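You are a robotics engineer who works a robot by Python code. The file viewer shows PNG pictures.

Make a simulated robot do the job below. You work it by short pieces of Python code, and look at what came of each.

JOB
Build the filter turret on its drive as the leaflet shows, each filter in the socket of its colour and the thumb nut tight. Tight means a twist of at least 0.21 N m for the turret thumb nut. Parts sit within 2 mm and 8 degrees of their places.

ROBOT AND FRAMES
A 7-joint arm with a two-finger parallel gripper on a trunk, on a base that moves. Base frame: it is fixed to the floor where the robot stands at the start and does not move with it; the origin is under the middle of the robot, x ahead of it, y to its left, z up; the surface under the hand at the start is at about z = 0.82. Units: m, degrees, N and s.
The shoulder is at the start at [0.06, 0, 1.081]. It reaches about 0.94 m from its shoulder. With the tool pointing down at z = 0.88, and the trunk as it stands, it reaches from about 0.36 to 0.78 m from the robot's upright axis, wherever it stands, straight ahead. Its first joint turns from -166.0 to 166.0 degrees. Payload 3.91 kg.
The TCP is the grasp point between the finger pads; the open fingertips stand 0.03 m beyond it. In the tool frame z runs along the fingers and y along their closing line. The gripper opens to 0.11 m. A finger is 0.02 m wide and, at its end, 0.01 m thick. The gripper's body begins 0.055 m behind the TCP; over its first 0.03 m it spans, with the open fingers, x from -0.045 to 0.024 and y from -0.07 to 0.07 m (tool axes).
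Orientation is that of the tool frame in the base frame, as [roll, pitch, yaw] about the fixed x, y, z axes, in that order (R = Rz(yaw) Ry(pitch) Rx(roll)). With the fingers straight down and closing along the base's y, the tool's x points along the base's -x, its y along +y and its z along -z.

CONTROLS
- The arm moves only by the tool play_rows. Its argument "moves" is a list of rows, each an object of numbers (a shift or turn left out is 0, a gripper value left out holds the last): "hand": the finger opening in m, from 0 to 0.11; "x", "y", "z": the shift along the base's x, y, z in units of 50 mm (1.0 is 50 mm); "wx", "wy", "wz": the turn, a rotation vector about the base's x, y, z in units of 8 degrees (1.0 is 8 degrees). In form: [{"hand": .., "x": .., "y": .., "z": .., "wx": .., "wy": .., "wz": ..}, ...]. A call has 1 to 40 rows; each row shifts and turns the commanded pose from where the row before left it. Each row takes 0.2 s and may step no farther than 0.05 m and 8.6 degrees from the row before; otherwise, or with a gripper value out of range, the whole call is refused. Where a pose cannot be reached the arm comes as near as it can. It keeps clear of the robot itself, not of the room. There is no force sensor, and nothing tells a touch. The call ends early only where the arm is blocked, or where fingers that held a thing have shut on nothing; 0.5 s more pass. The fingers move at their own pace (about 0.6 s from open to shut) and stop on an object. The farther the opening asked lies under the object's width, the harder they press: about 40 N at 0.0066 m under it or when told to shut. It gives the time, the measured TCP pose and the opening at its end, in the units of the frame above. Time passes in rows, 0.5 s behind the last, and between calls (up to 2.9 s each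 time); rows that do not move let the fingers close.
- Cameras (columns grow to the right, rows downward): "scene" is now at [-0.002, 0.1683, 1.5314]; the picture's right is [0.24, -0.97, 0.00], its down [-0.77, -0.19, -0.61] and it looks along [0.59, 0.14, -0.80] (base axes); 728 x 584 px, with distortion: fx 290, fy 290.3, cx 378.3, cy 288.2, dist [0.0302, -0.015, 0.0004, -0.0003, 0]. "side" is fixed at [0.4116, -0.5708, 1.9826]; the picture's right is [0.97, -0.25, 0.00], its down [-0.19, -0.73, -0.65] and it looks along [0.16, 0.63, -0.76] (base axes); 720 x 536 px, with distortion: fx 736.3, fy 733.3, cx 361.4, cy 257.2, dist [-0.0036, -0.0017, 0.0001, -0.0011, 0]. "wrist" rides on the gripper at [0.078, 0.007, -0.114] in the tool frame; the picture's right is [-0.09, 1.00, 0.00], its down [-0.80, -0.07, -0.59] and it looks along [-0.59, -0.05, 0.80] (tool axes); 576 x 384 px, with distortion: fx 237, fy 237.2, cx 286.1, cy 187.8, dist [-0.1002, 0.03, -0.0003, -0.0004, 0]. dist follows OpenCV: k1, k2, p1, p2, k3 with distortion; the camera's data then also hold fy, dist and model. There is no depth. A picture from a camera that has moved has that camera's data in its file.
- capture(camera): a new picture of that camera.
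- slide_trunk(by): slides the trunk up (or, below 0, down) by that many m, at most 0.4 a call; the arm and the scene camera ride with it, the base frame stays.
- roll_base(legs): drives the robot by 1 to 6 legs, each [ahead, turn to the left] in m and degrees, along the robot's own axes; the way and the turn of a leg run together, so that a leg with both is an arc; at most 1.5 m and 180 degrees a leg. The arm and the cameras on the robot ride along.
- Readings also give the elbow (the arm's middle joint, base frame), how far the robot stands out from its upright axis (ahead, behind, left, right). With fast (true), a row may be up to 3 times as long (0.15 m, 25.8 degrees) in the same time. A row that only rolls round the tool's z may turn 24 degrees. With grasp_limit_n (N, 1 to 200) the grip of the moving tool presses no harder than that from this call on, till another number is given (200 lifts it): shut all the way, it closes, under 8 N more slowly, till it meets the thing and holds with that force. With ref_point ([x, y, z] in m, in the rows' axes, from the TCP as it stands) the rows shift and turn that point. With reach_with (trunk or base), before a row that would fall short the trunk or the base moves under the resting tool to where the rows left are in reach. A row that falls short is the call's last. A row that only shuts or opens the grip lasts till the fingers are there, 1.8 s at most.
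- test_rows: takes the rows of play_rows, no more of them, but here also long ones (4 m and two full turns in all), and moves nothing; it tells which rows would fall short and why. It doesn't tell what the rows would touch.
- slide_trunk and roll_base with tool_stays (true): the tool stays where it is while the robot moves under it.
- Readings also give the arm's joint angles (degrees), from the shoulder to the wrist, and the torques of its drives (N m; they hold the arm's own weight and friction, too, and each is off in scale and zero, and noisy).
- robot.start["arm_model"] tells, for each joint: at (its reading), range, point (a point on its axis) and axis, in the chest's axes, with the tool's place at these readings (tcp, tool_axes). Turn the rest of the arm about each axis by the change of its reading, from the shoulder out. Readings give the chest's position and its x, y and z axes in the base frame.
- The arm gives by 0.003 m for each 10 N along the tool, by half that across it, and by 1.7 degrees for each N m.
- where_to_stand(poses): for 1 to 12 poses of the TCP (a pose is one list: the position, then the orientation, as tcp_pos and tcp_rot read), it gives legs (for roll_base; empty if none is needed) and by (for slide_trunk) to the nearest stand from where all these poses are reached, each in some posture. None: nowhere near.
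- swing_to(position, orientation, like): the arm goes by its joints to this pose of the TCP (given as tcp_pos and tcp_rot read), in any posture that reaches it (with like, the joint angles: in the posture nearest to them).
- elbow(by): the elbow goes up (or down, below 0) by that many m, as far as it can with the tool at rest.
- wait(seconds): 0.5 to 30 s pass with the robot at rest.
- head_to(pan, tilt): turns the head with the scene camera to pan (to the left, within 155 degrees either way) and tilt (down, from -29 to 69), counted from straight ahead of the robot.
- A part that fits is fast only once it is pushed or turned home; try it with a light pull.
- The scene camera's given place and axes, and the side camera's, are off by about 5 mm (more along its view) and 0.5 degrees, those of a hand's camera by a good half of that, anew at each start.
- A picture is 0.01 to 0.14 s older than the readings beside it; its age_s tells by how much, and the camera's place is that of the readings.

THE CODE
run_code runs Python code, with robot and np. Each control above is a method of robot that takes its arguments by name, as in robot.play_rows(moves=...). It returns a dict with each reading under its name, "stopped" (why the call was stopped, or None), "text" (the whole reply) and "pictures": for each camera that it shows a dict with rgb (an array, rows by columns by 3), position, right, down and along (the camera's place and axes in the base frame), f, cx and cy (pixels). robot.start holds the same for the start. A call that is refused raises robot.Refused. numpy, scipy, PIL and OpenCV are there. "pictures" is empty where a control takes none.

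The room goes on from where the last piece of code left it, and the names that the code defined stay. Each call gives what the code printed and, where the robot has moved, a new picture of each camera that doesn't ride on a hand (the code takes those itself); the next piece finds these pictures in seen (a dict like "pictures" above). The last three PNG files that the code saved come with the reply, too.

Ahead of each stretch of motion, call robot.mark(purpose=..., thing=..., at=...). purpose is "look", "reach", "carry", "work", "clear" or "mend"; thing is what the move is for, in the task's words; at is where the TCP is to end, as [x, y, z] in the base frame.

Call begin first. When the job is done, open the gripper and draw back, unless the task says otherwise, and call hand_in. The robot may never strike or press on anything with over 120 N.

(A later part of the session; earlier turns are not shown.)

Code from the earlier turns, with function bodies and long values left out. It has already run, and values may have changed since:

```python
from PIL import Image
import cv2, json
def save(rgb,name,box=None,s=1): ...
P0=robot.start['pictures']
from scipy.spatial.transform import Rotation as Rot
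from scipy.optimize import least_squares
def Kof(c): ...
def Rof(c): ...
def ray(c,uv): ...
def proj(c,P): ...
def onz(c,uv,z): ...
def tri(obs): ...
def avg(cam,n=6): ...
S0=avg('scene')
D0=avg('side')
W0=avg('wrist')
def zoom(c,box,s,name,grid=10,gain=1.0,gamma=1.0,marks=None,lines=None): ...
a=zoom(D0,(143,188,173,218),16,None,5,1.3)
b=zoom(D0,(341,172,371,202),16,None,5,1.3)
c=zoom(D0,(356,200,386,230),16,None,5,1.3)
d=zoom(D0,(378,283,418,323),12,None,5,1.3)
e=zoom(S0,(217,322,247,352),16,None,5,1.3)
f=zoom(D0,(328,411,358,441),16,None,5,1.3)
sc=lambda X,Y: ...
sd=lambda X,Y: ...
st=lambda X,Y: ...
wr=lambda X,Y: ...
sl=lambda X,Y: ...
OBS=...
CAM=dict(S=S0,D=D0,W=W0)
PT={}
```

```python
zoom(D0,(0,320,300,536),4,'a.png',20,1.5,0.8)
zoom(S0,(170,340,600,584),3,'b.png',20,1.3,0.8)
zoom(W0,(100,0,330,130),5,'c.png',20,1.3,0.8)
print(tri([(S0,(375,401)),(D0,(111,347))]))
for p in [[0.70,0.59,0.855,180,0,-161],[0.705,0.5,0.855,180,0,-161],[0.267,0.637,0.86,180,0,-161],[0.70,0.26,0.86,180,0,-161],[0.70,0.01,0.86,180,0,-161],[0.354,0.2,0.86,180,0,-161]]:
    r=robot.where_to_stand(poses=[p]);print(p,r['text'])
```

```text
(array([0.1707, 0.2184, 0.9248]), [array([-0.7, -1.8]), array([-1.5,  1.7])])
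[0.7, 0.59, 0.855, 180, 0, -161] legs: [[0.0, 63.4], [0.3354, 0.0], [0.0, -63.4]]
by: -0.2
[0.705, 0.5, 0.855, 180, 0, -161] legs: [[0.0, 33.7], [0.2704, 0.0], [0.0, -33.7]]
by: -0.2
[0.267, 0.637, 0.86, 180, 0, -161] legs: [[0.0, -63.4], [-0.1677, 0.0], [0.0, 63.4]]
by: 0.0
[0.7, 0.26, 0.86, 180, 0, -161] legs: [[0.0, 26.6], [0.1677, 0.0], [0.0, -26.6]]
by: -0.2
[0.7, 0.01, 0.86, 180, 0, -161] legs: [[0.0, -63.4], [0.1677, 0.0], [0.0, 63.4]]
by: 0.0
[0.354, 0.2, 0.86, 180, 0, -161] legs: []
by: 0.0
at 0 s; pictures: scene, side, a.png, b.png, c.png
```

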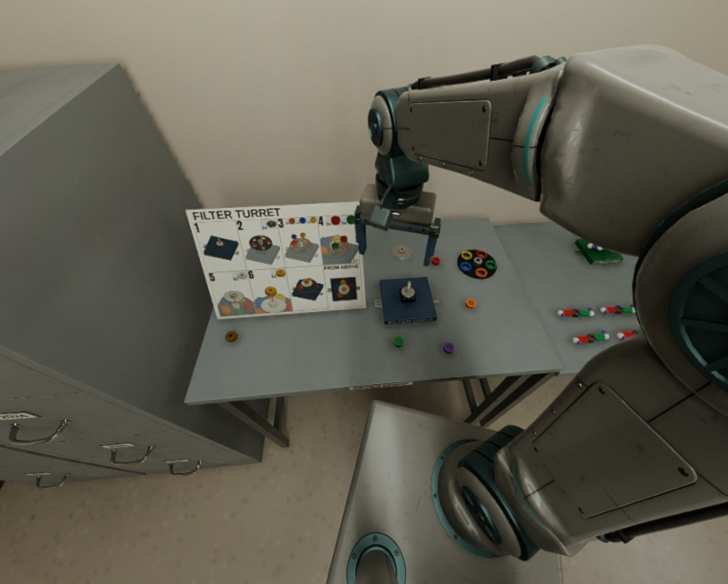

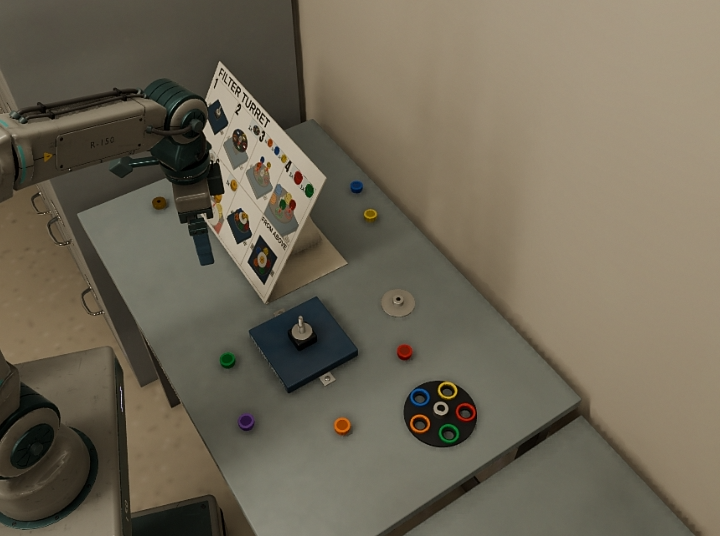

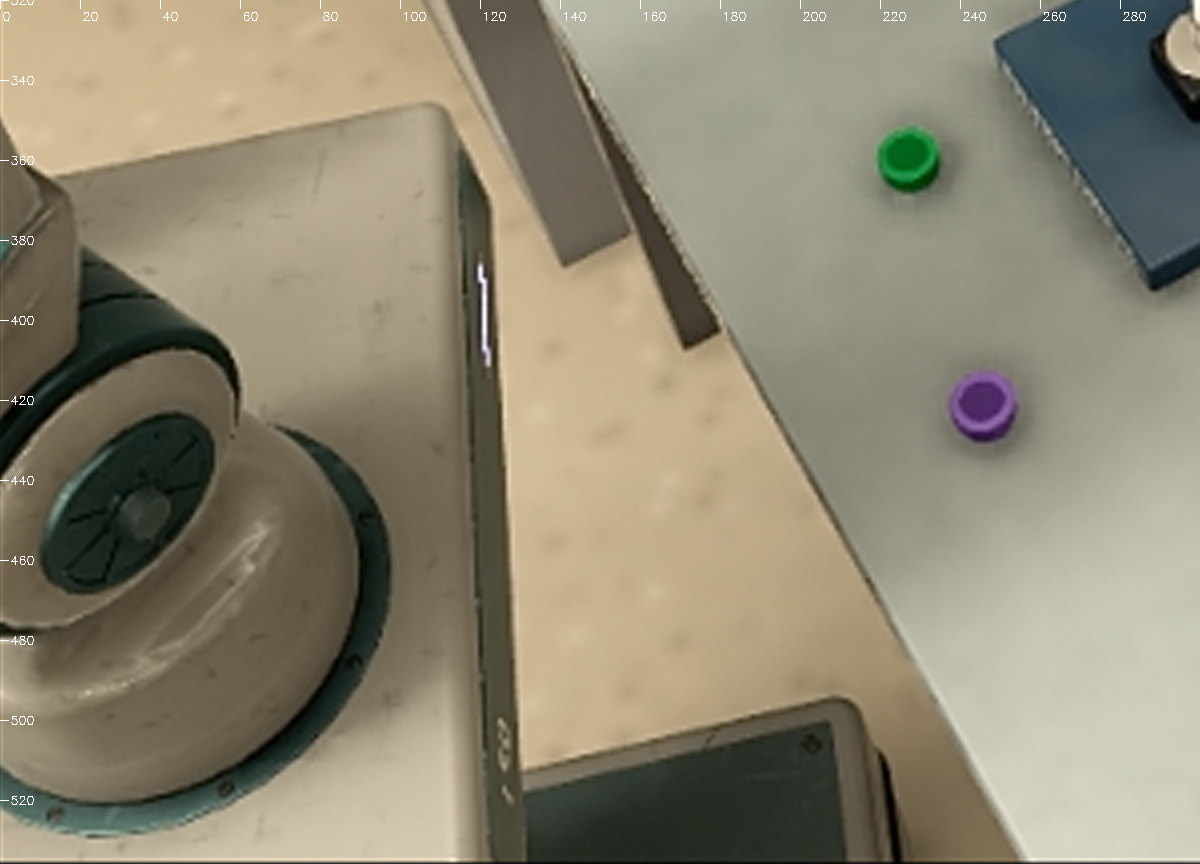

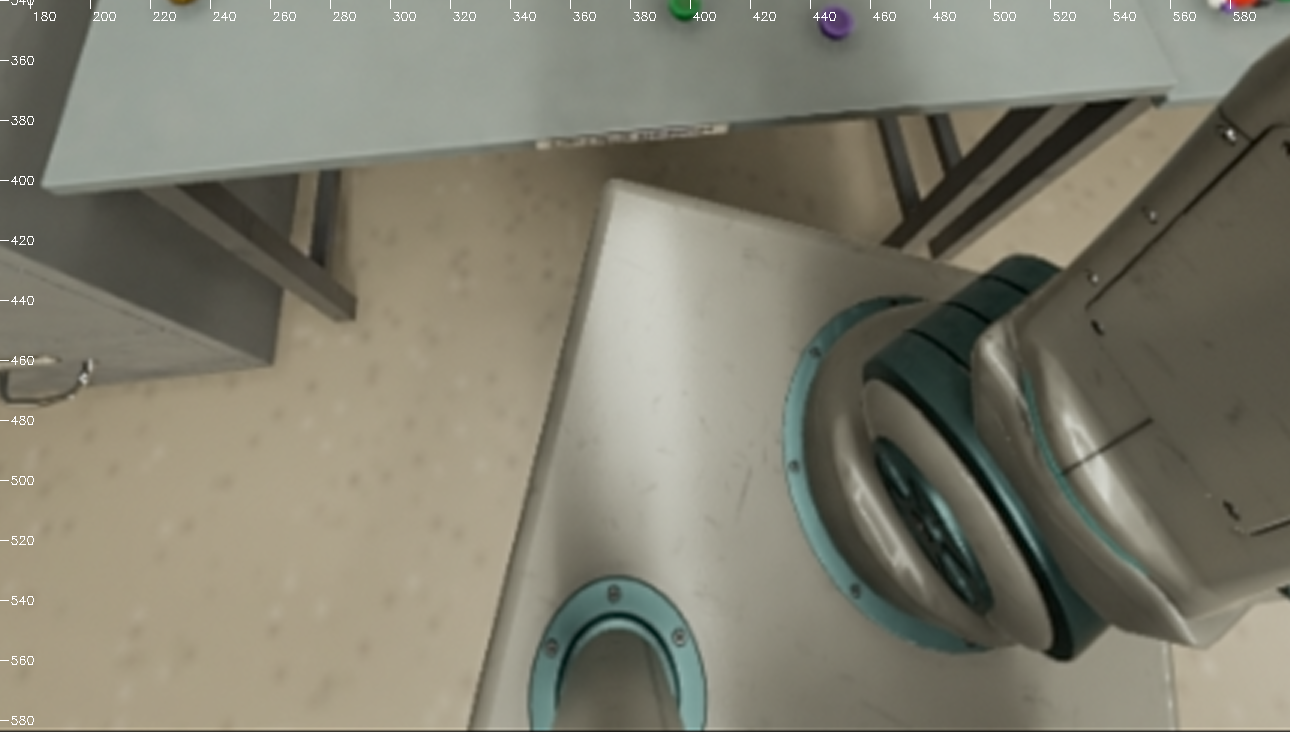

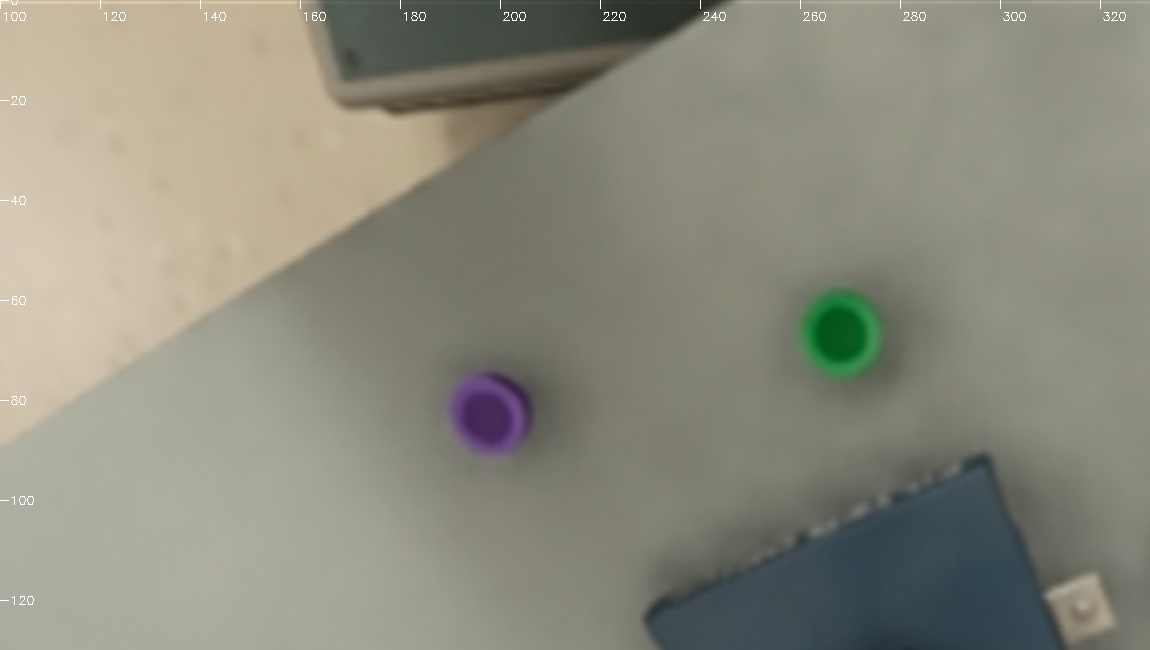

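```python
def corr(c,dp,dr):
    c2=dict(c);R=Rof(c)@Rot.from_rotvec(dr).as_matrix().T
    c2['right'],c2['down'],c2['along']=R;c2['position']=np.array(c['position'])+dp;return c2
OBS['tFL']=dict(S=(184,401.5),D=(77,213))
OBS['tBR']=dict(S=(487.5,217.5),D=(581,401.5))
keys=list(OBS)
for k in keys: PT[k]=tri([(CAM[c],uv) for c,uv in OBS[k].items()])[0]
def unpack(x):
    C={n:corr(CAM[n],x[6*i:6*i+3],x[6*i+3:6*i+6]) for i,n in enumerate('SDW')}
    P={k:x[18+3*i:21+3*i] for i,k in enumerate(keys)};return C,P
def res(x):
    C,P=unpack(x);r=[]
    for k in keys:
        for n,uv in OBS[k].items(): r+=list((proj(C[n],P[k])[0]-uv)/0.4)
    for i,s in enumerate([1,1,.55]):
        r+=list(x[6*i:6*i+3]/(0.004*s))+list(x[6*i+3:6*i+6]/np.radians(0.4*s))
    for g in [['cFL','cFR','cBR','cBL'],['green','purple','red','orange'],['ro','rb','ry','rr','rg'],['tFL','tBR']]:
        z=np.array([P[k][2] for k in g]);r+=list((z-z.mean())/0.0004)
    r+=list((P['tip']-P['flange'])[:2]/0.0003)
    return np.array(r)
x0=np.r_[np.zeros(18),np.concatenate([PT[k] for k in keys])]
sol=least_squares(res,x0,loss='soft_l1',x_scale=0.01)
C1,PT1=unpack(sol.x);print(sol.cost,sol.x[:18].reshape(3,6))
e=(PT1['cBR']+PT1['cBL']-PT1['cFR']-PT1['cFL']);e2=(PT1['cFL']+PT1['cBL']-PT1['cFR']-PT1['cBR'])
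print(np.degrees(np.arctan2(e[1],e[0])),np.degrees(np.arctan2(e2[1],e2[0]))-90)
TH=np.radians(18.8);RT=Rot.from_euler('z',TH).as_matrix()
tb=lambda p:RT.T@np.array(p)
for k in keys: print(k,PT1[k],tb(PT1[k]))
zf=PT1['red'][2];zt=PT1['tFL'][2]
for k,uv in dict(blue=(356.1,184.5),yellow=(369.9,213.3)).items(): PT1[k]=onz(C1['D'],uv,zf);print(k,PT1[k],tb(PT1[k]))
print('back edge',tb(onz(C1['D'],(313,119),zt)),tb(onz(C1['D'],(420,232),zt)),'stand',tb(onz(C1['D'],(347.5,263),zt)))
print('leg L',tb(onz(C1['S'],(288,446),0)),tb(onz(C1['D'],(171,407),0)),tb(onz(C1['D'],(180,402),0)))
print('leg R',tb(onz(C1['S'],(500,378),0.79)),tb(onz(C1['S'],(540,374),0.79)))
print('cab',tb(onz(C1['S'],(261,461),0)),tb(onz(C1['D'],(141,386.5),0)))
for z in [0.2,0.25,0.3,0.35]: print(z,onz(C1['D'],(213,494),z),onz(C1['W'],(165,22),z))
print('deck',proj(C1['D'],[[0.17,0.22,z] for z in (0.92,0.86,0.84,0.82,0.80)]))
def onl(c,uv,l):
    d=tb(ray(c,uv));p=tb(c['position']);return p+d*(l-p[1])/d[1]
for l in (0.62,0.65): print(onl(C1['S'],(120,63),l),onl(C1['D'],(297,60),l),onl(C1['D'],(303,60),l))
zoom(D0,(480,330,680,500),6,'a.png',20,1.5,0.8)
zoom(D0,(270,60,420,240),6,'b.png',20,1.5,0.8)
```

```text
21.156921614307947 [[-0.0044  0.0005  0.0027 -0.0075 -0.001  -0.0035]
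 [-0.002  -0.0004 -0.0026 -0.0084 -0.0005  0.0012]
 [ 0.0019 -0.     -0.     -0.0003 -0.0032  0.0028]]
18.979373141782453 19.13816732075611
tip [0.4978 0.1976 0.9106] [0.5349 0.0266 0.9106]
flange [0.4978 0.1976 0.8667] [0.5349 0.0266 0.8667]
cFL [0.4043 0.2445 0.8366] [0.4615 0.1012 0.8366]
cFR [0.4535 0.1044 0.8367] [ 0.463  -0.0474  0.8367]
cBR [0.592  0.1527 0.8366] [ 0.6097 -0.0462  0.8366]
cBL [0.5444 0.292  0.8367] [0.6094 0.1009 0.8367]
green [0.3564 0.1952 0.8317] [0.4003 0.0699 0.8317]
purple [0.3708 0.062  0.8317] [ 0.371  -0.0608  0.8317]
red [0.6754 0.1318 0.8316] [ 0.6819 -0.0929  0.8316]
orange [0.5287 0.0135 0.8317] [ 0.5049 -0.1576  0.8317]
cover [0.6976 0.2497 0.8321] [0.7408 0.0115 0.8321]
hub [ 0.701  -0.0013  0.8384] [ 0.6632 -0.2272  0.8384]
ro [ 0.6593 -0.0156  0.8281] [ 0.6191 -0.2272  0.8281]
rb [0.6748 0.0338 0.8281] [ 0.6497 -0.1855  0.8281]
ry [0.7269 0.0349 0.8281] [ 0.6994 -0.2012  0.8281]
rr [ 0.7432 -0.0142  0.828 ] [ 0.699 -0.253  0.828]
rg [ 0.7021 -0.0451  0.8281] [ 0.6501 -0.269   0.8281]
nut [0.2664 0.635  0.8338] [0.4568 0.5153 0.8338]
lTL [0.4501 0.7533 1.083 ] [0.6688 0.5681 1.083 ]
lTR [0.5872 0.3578 1.0822] [0.6712 0.1495 1.0822]
lBR [0.4448 0.3104 0.8225] [0.5211 0.1505 0.8225]
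tFL [0.0904 0.6583 0.8166] [0.2977 0.594  0.8166]
tBR [ 0.9533 -0.0404  0.8165] [ 0.8894 -0.3454  0.8165]
blue [0.6972 0.5801 0.8316] [0.847  0.3244 0.8316]
yellow [0.7042 0.4863 0.8316] [0.8233 0.2335 0.8316]
back edge [0.8927 0.59   0.8166] [0.8903 0.1409 0.8166] stand [0.7142 0.1525 0.8166]
leg L [0.3284 0.5463 0.    ] [0.325  0.5449 0.    ] [0.3546 0.5457 0.    ]
leg R [ 0.292  -0.1851  0.79  ] [ 0.2935 -0.2932  0.79  ]
cab [0.2798 0.6614 0.    ] [0.277  0.6605 0.    ]
0.2 [0.2398 0.2291 0.2   ] [ 0.2454 -0.2393  0.2   ]
0.25 [0.2446 0.2066 0.25  ] [ 0.2473 -0.2176  0.25  ]
0.3 [0.2494 0.1841 0.3   ] [ 0.2492 -0.1959  0.3   ]
0.35 [0.2541 0.1616 0.35  ] [ 0.2511 -0.1742  0.35  ]
deck [[109.5358 341.6857]
 [118.2489 360.4475]
 [121.0195 366.4133]
 [123.7271 372.2431]
 [126.3738 377.9417]]
[0.8288 0.62   1.3299] [0.8765 0.62   0.9768] [0.8922 0.62   0.9709]
[0.88   0.65   1.3165] [0.8921 0.65   0.9535] [0.9081 0.65   0.9475]
at 0 s; pictures: a.png, b.png
```

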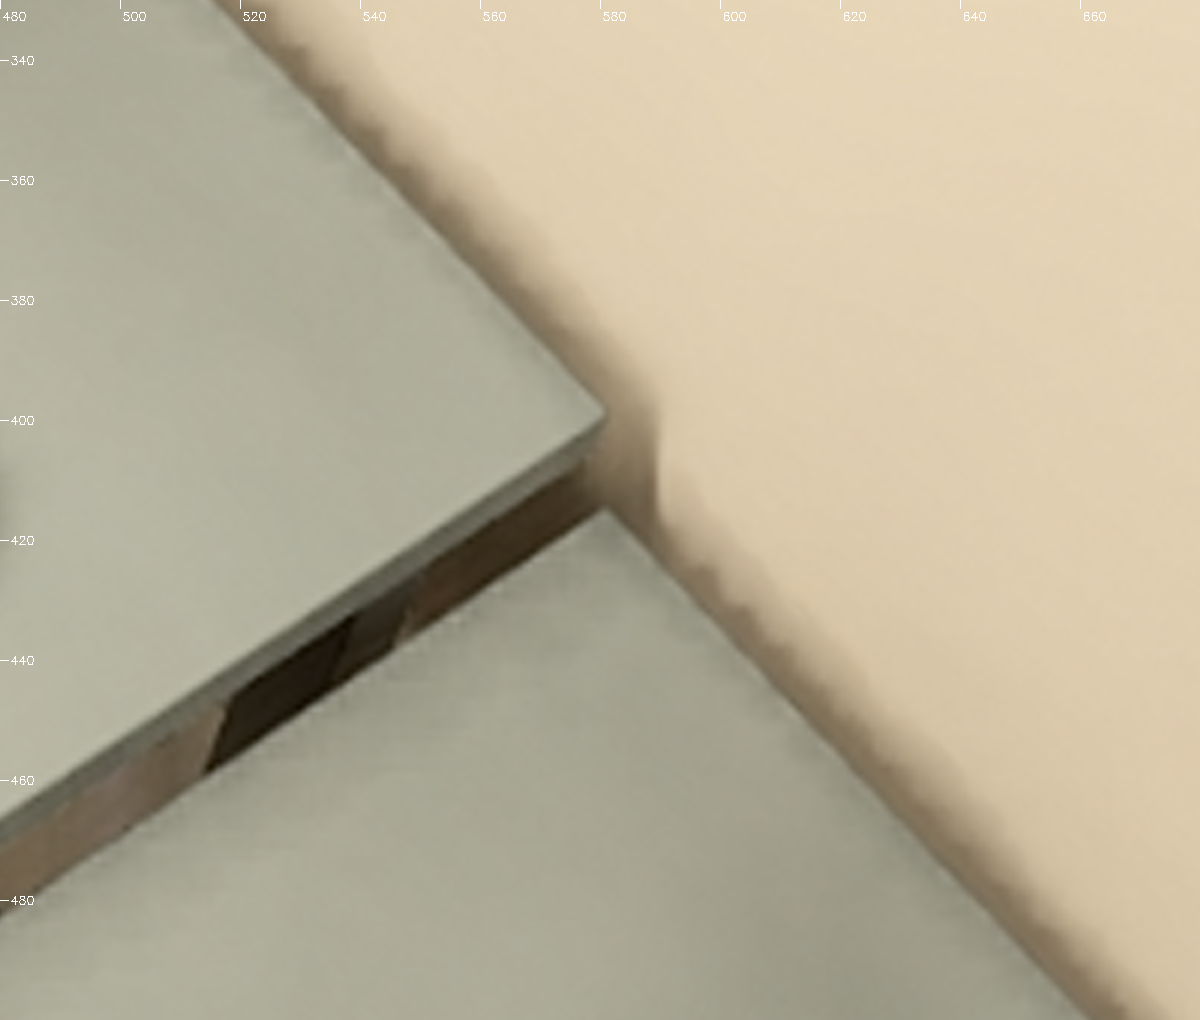

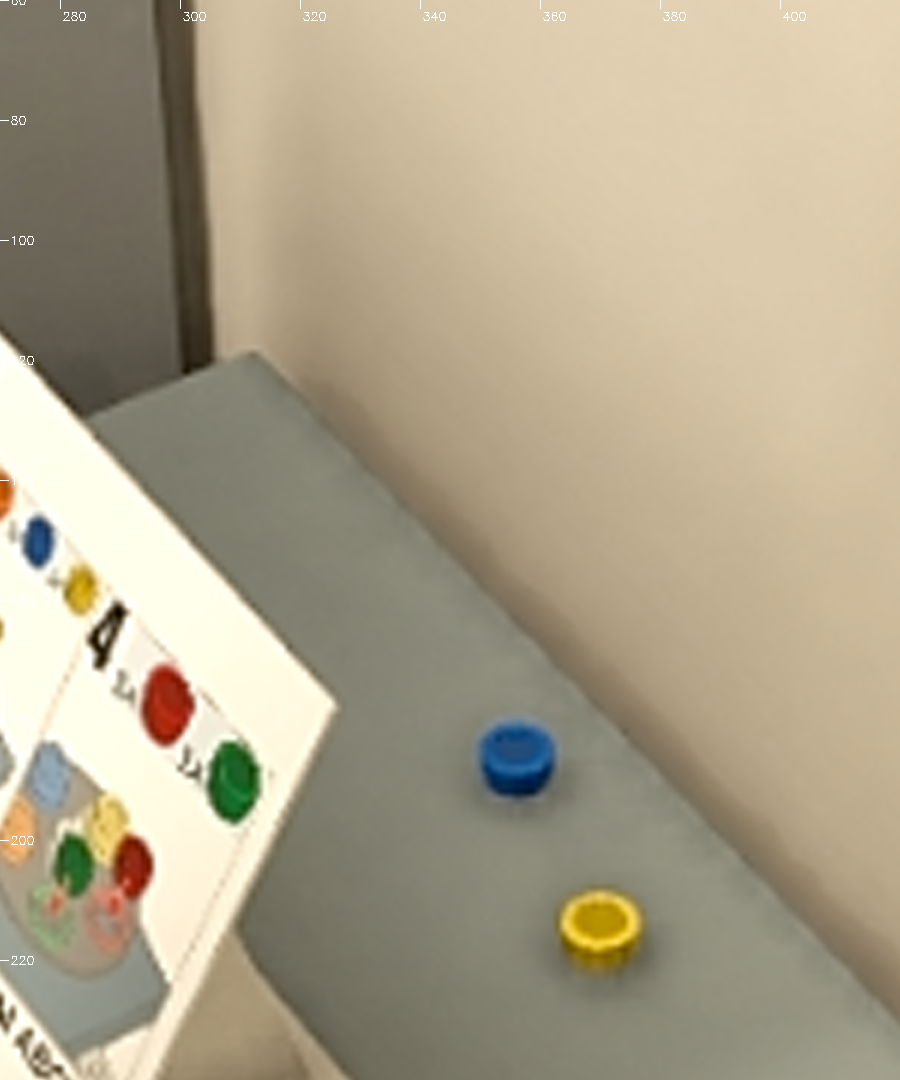

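```python
AM=robot.start['arm_model'];Q0=np.array(AM['at']);AP=np.array(AM['point']);AX=np.array(AM['axis']);AX/=np.linalg.norm(AX,axis=1)[:,None]
def fkT(q):
    T=np.eye(4);Ts=[]
    for i in range(7):
        R=Rot.from_rotvec(AX[i]*np.radians(q[i]-Q0[i])).as_matrix();M=np.eye(4);M[:3,:3]=R;M[:3,3]=AP[i]-R@AP[i];T=T@M;Ts.append(T)
    return Ts
TA=np.diag([-1.,1,-1])
def fk(q,cp,cR=np.eye(3)):
    T=fkT(q)[-1];return cp+cR@(T[:3,:3]@AM['tcp']+T[:3,3]),cR@T[:3,:3]@TA
cp0=np.array(robot.start['chest position'])
pts=[AP[5]-AX[4]*s for s in np.arange(0,0.36,0.02)]+[AP[5]+AX[6]*s for s in np.arange(0,0.24,0.02)]
pts=np.array(pts)+cp0
zoom(D0,(0,60,260,280),5,'a.png',20,1.4,0.8,marks=proj(C1['D'],pts))
zoom(S0,(340,30,640,280),4.5,'b.png',20,1.4,0.8,marks=proj(C1['S'],pts))
print(np.linalg.norm(pts[0]-C1['D']['position']),(pts[0]-C1['D']['position'])@C1['D']['along'],(pts[0]-C1['S']['position'])@C1['S']['along'],(pts[10]-C1['S']['position'])@C1['S']['along'])
```

```text
0.9992445409558294 0.9497466221478514 0.3499931804859423 0.1917263596868023
at 0 s; pictures: a.png, b.png
```

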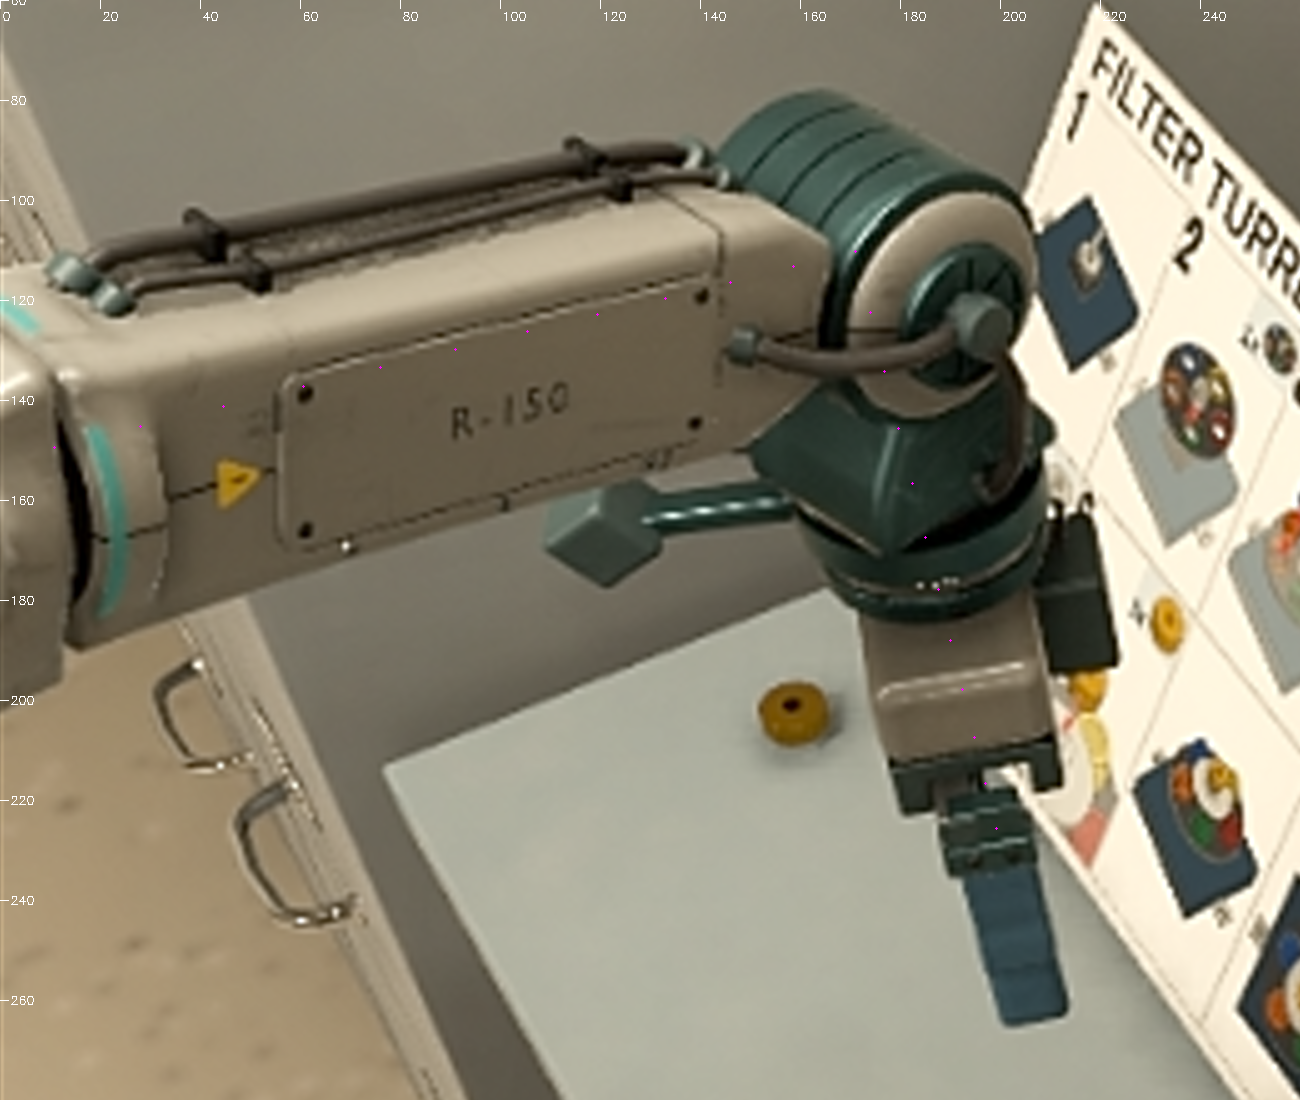

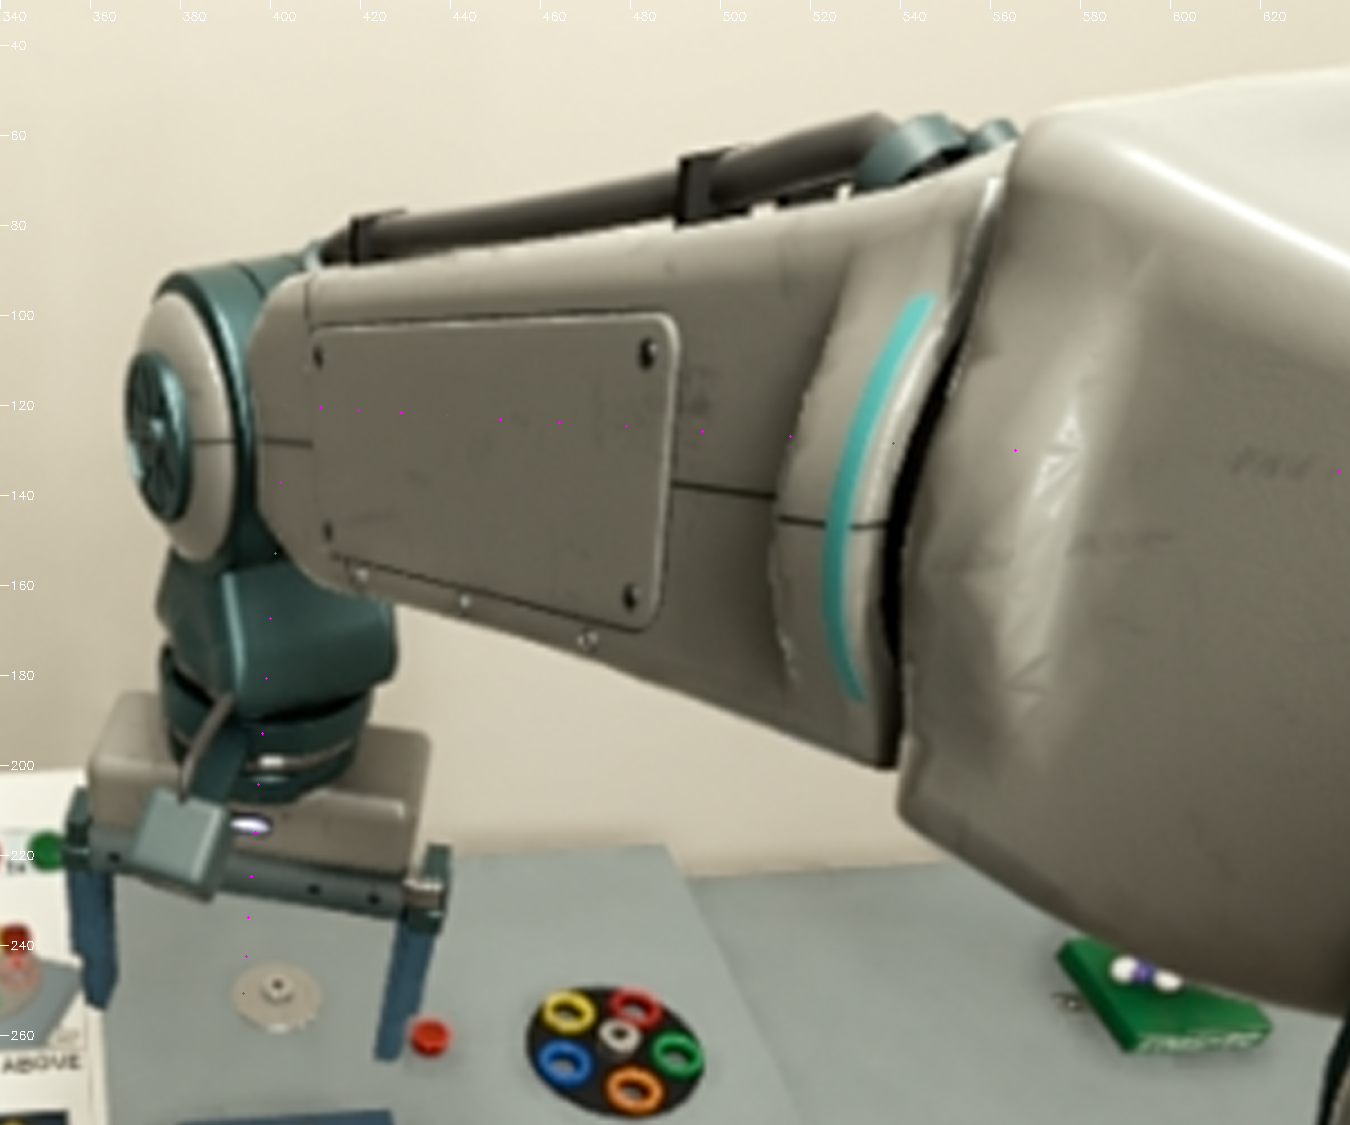

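```python
def Rtool(psi,tilt=0):
    # psi: heading in which the hand camera looks; tilt>0: fingers lean ahead
    return Rot.from_euler('z',psi,degrees=True).as_matrix()@Rot.from_euler('y',-tilt,degrees=True).as_matrix()@TA
def Rread(r): return Rot.from_euler('xyz',r['tcp_rot'],degrees=True).as_matrix()
CMD=dict(p=np.array(robot.start['tcp_pos']),R=Rtool(0),h=0.11)
LAST={}
def mkrows(way,step=0.04,astep=7.0,nmin=2,blend=0.0):
    # way: list of (p,R,hand); smooth start and stop, corners rounded
    P=[CMD['p']];Rs=[CMD['R']];H=[CMD['h']]
    for p,R,h in way:
        P.append(np.array(p,float) if p is not None else P[-1]);Rs.append(R if R is not None else Rs[-1]);H.append(h if h is not None else H[-1])
    rv=[Rot.from_matrix(Rs[i+1]@Rs[i].T).as_rotvec() for i in range(len(way))]
    L=np.array([max(np.linalg.norm(P[i+1]-P[i])/step,np.degrees(np.linalg.norm(rv[i]))/astep,1e-6) for i in range(len(way))])
    cum=np.r_[0,np.cumsum(L)];n=nmin
    while True:
        v=np.minimum(1,np.minimum(np.arange(1,n+1)-.3,np.arange(n,0,-1)-.4)/2.2)
        if v.sum()>=cum[-1]: break
        n+=1
    s=np.cumsum(v)/v.sum()*cum[-1]
    def at(x):
        x=min(max(x,0),cum[-1]);i=min(np.searchsorted(cum,x,side='right')-1,len(L)-1);f=(x-cum[i])/L[i]
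        return P[i]+f*(P[i+1]-P[i]),Rot.from_rotvec(rv[i]*f).as_matrix()@Rs[i],H[i]+f*(H[i+1]-H[i])
    rows=[];pp,RR,hh=P[0],Rs[0],H[0]
    for k,x in enumerate(s):
        p,R,h=at(x);w=min(blend,x,cum[-1]-x)
        if w>1e-6: p=np.mean([at(x+t)[0] for t in np.linspace(-w,w,9)],0)
        d=(p-pp)/0.05;a=np.degrees(Rot.from_matrix(R@RR.T).as_rotvec())/8
        row=dict(x=float(d[0]),y=float(d[1]),z=float(d[2]),wx=float(a[0]),wy=float(a[1]),wz=float(a[2]))
        i=min(np.searchsorted(cum,x,side='right')-1,len(L)-1)
        if abs(h-H[i+1])<0.004: h=H[i+1]
        if abs(h-hh)>=0.004 or (h==H[i+1] and h!=hh): row['hand']=float(min(max(h,0),0.11));hh=h
        rows.append(row);pp,RR=p,R
    return rows,(P[-1],Rs[-1],H[-1])
def show(r):
    LAST.update(r);e=np.degrees(Rot.from_matrix(Rread(r)@CMD['R'].T).as_rotvec())
    print('t',r['time_s'],'stop',r['stopped'],'tcp',r['tcp_pos'],r['tcp_rot'],'open',r['opening'],'| err mm',np.round((r['tcp_pos']-CMD['p'])*1000,1),'deg',np.round(e,2))
    print('   q',r['joint angles'],'tau',r['joint torques'],'chest',r['chest position'])
def go(way,step=0.04,astep=7.0,nmin=2,blend=0.0,test=False,**kw):
    rows,(p,R,h)=mkrows(way,step,astep,nmin,blend)
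    if test: print(len(rows),robot.test_rows(moves=rows)['text']);return
    r=robot.play_rows(moves=rows,**kw);CMD.update(p=p,R=R,h=h);show(r)
    if r['stopped']: print(r['text'])
    return r
VIEWS={}
W0['tp']=np.array(robot.start['tcp_pos']);W0['tR']=Rread(robot.start);W0['open']=0.1102;VIEWS['w0']=W0
def snap(name,n=5):
    c=avg('wrist',n);c['tp']=np.array(LAST['tcp_pos']);c['tR']=Rread(LAST);c['open']=LAST['opening'];c['cp']=CMD['p'].copy();c['cR']=CMD['R'].copy();VIEWS[name]=c;return c
go([((0.50,0.15,1.02),Rtool(10),0.08),((0.695,-0.003,0.93),Rtool(25),0.045),((0.701,-0.001,0.86),None,None)],test=True)
```

```text
16 every row is in reach
at 0 s; pictures: scene, side
```

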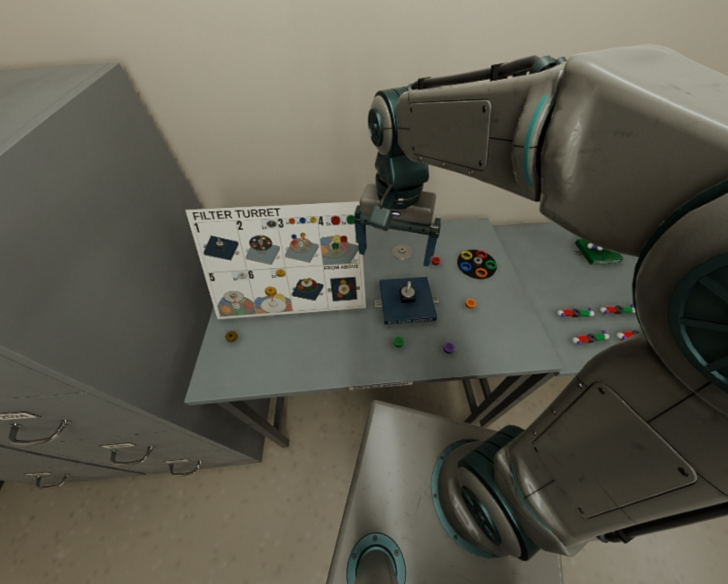

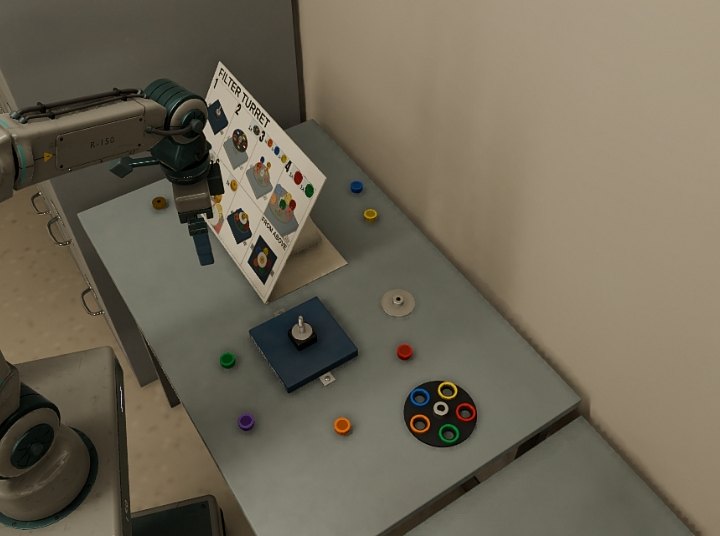

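```python
robot.mark(purpose='reach',thing='filter turret',at=[0.701,-0.001,0.86])
r=go([((0.50,0.16,1.0),Rtool(10),0.10)])
W1=snap('w1')
zoom(W1,(120,0,460,230),4,'a.png',20,1.3)
u=proj(W1,[0.4978,0.1976,0.885])[0].astype(int)
zoom(W1,(u[0]-35,u[1]-40,u[0]+35,u[1]+35),14,'b.png',5,1.3)
```

```text
t 2.1 stop None tcp [0.5002, 0.1563, 1.0005] [179.8, -0.2, -170.1] open 0.1001 | err mm [ 0.2 -3.7  0.5] deg [ 0.16  0.23 -0.1 ]
   q [-28.1, 23.5, -10.5, 109.6, 5.8, 47.6, 4.6] tau [-0.48, -16.86, -0.45, -6.24, -0.14, 0.02, 0.07] chest [0.0001, 0.0004, 1.0805]
at 2 s; pictures: scene, side, a.png, b.png
```

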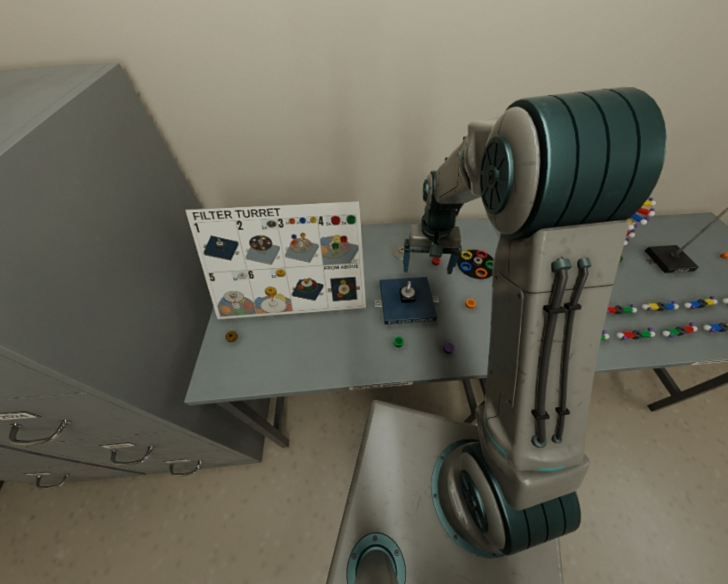

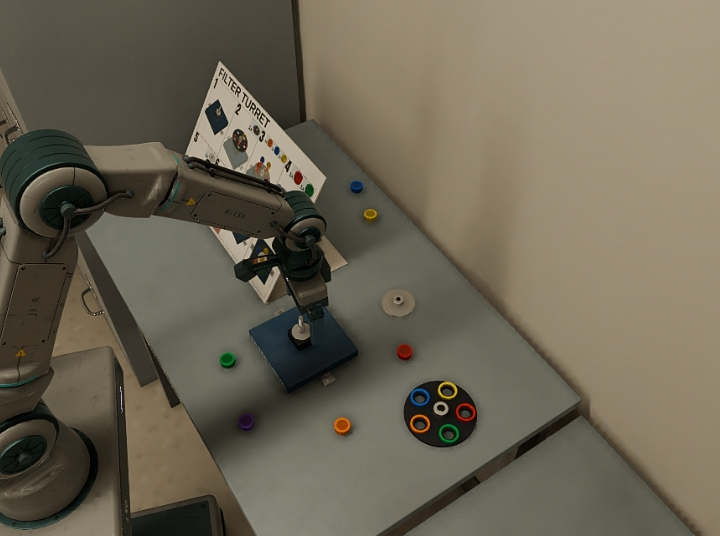

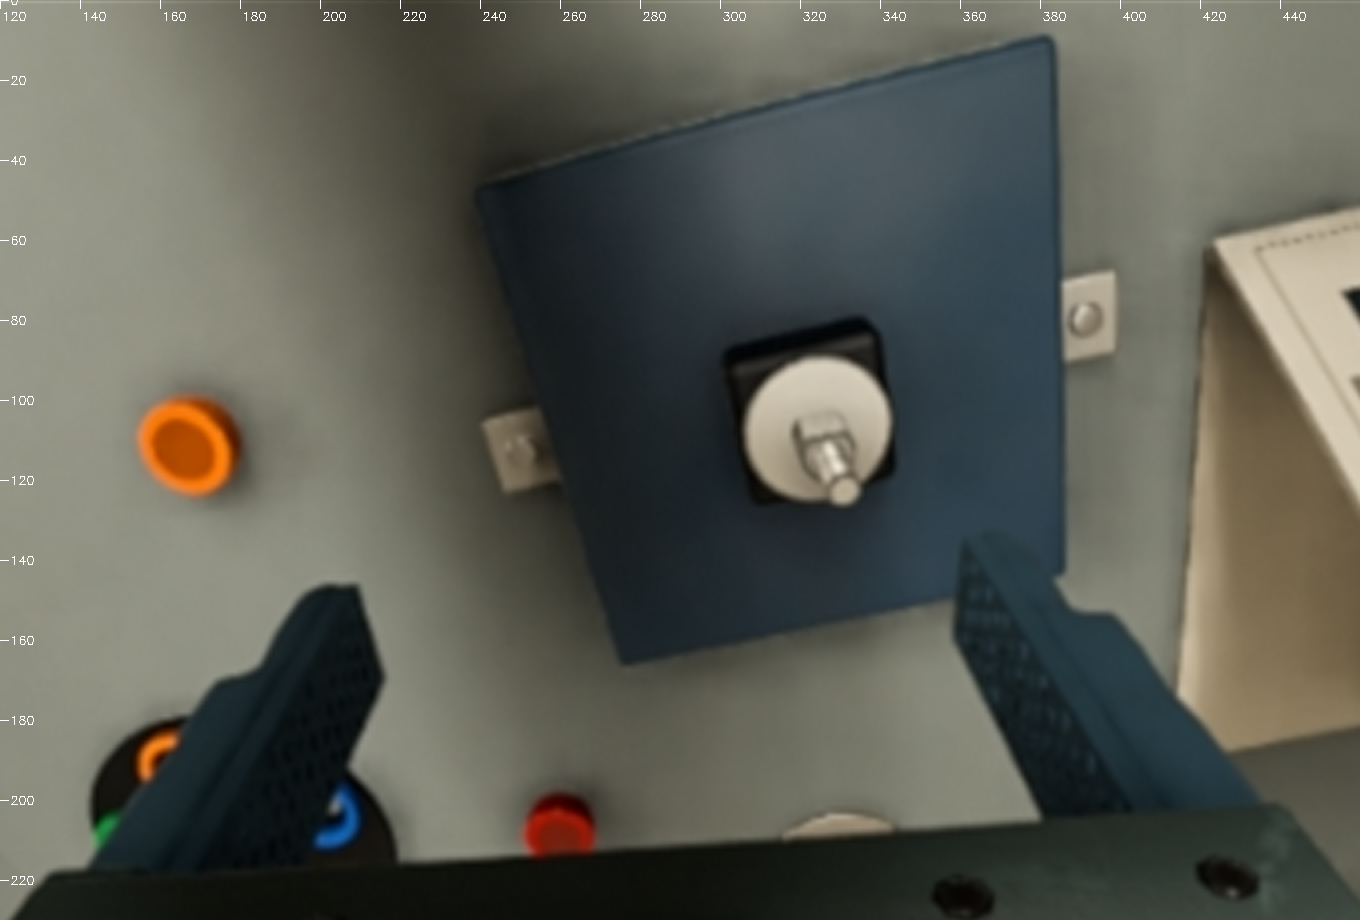

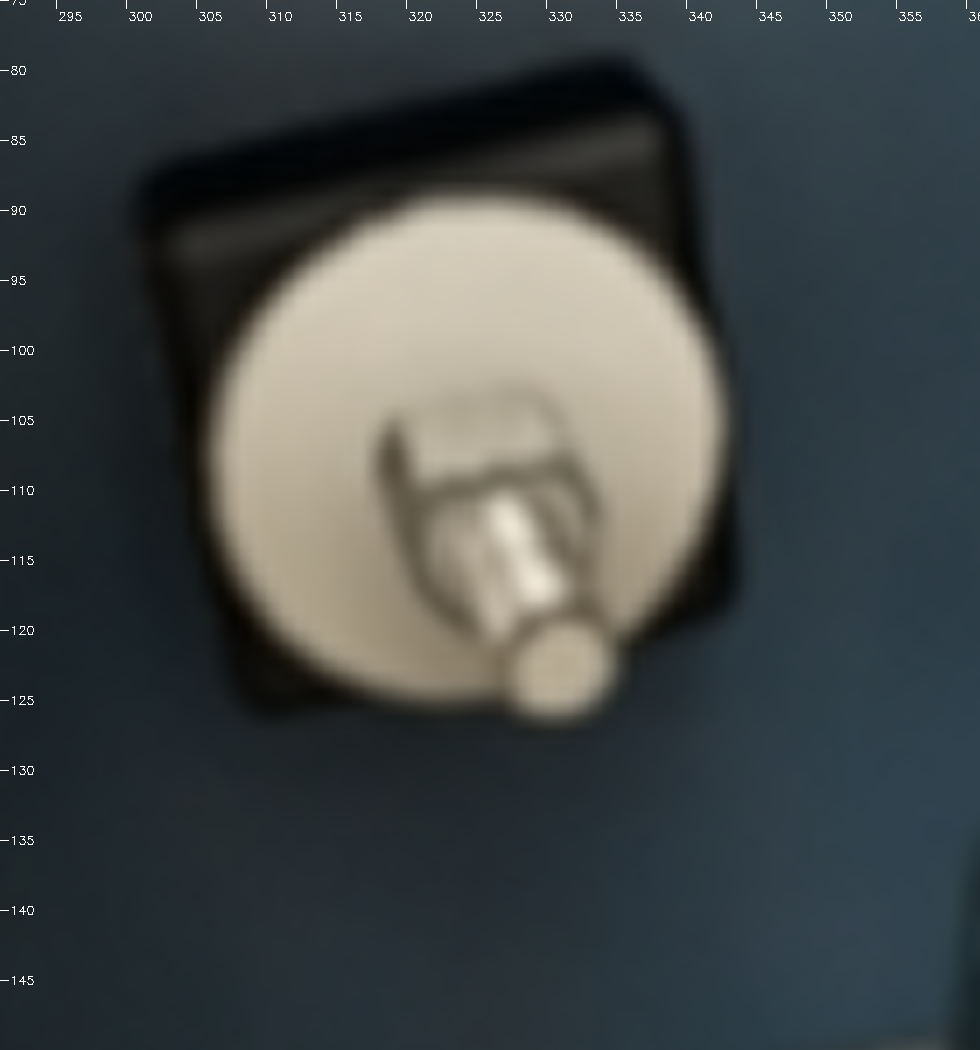

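```python
for c in (W0,W1):
    print(c['tR'].T@(c['position']-c['tp']),(Rof(c)@c['tR']).ravel(),c['position'])
for rr in (robot.start,r):
    p,R=fk(rr['joint angles'],np.array(rr['chest position']));print(p,rr['tcp_pos'],Rot.from_matrix(R).as_euler('xyz',degrees=True))
print(r['text'])
w=robot.capture(camera='wrist');print(w.keys(),w['pictures']['wrist']['position'])
print(r['pictures'].keys(), r['pictures'].get('wrist',{}).get('position'))
for k,uv in dict(tip=(331.1,122.6),flange=(324.4,106.9),cFL=(383,8),cFR=(238.5,47),cBR=(275.5,166.5),orange=(166.2,112)).items():
    print(k,onz(W1,uv,PT1[k][2]),PT1[k], onz(W0,OBS[k]['W'],PT1[k][2]) if 'W' in OBS[k] else '')
```

```text
[ 0.0788  0.0072 -0.1133] [-0.089   0.996   0.0012 -0.8007 -0.0708 -0.5949 -0.5924 -0.0539  0.8038] [0.2848 0.2323 1.2854]
[ 0.0776  0.0081 -0.1125] [-0.0843  0.9964  0.0012 -0.801  -0.067  -0.5949 -0.5927 -0.0511  0.8038] [0.4228 0.1506 1.1133]
[0.3628 0.2245 1.1729] [0.3636, 0.2253, 1.1721] [-179.9676    0.0112 -179.9664]
[0.4992 0.1568 1.    ] [0.5002, 0.1563, 1.0005] [ 179.9194   -0.2228 -170.0805]
time_s: 2.1
tcp_pos: [0.5002, 0.1563, 1.0005]
tcp_rot: [179.8, -0.2, -170.1]
opening: 0.1001
joint angles: [-28.1, 23.5, -10.5, 109.6, 5.8, 47.6, 4.6]
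joint torques: [-0.48, -16.86, -0.45, -6.24, -0.14, 0.02, 0.07]
elbow: [0.2251, 0.0805, 1.4155]
joints allow a turn about the tool's z of: [220.0, -230.0]
trunk travel left (down, up): [-0.526, 0.084]
robot x, y, heading: [0.0038, 0.0031, -0.2]
stands out: [0.554, 0.25, 0.26, 0.258]
chest position: [0.0001, 0.0004, 1.0805]
chest axes: [[1.0, 0.0, 0.0001], [0.0, 1.0, -0.0001], [-0.0001, 0.0001, 1.0]]
head pan, tilt: [13.6, 52.7]
dict_keys(['stopped', 'text', 'taken', 'pictures']) [0.4228 0.1506 1.1133]
dict_keys([]) None
tip [0.4958 0.1978 0.9106] [0.4978 0.1976 0.9106] [0.4941 0.1973 0.9106]
flange [0.4953 0.1977 0.8667] [0.4978 0.1976 0.8667] [0.494  0.1969 0.8667]
cFL [0.4015 0.2438 0.8366] [0.4043 0.2445 0.8366] [0.402  0.2445 0.8366]
cFR [0.4495 0.1041 0.8367] [0.4535 0.1044 0.8367] [0.4512 0.1041 0.8367]
cBR [0.5906 0.1516 0.8366] [0.592  0.1527 0.8366] [0.5879 0.1527 0.8366]
orange [0.5268 0.0129 0.8317] [0.5287 0.0135 0.8317]
at 2 s; pictures: none, as the robot has not moved
```

```python
W0['q']=robot.start['joint angles'];W1['q']=r['joint angles']
def snap(name,n=5):
    c=avg('wrist',n);c['tp']=np.array(LAST['tcp_pos']);c['tR']=Rread(LAST);c['open']=LAST['opening'];c['cp']=CMD['p'].copy();c['cR']=CMD['R'].copy();c['q']=LAST['joint angles'];VIEWS[name]=c
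    print('   cam in tool',c['tR'].T@(c['position']-c['tp']),(Rof(c)@c['tR']).ravel()[[0,2,6]]);return c
r=go([((0.696,0.001,0.905),Rtool(25),0.05)])
W2=snap('w2')
zoom(W2,(120,0,460,230),4,'a.png',20,1.3)
```

```text
t 4.4 stop None tcp [0.6952, 0.0001, 0.9061] [180.0, 0.1, -155.1] open 0.0497 | err mm [-0.8 -0.9  1.1] deg [ 0.04 -0.09 -0.1 ]
   q [-3.2, 53.0, -5.7, 71.8, 5.6, 55.4, -28.3] tau [0.13, -24.8, 0.14, -6.79, -0.01, 0.14, 0.02] chest [0.0003, 0.0006, 1.0805]
   cam in tool [ 0.0771  0.0074 -0.1132] [-0.0876  0.     -0.5912]
at 4 s; pictures: scene, side, a.png
```

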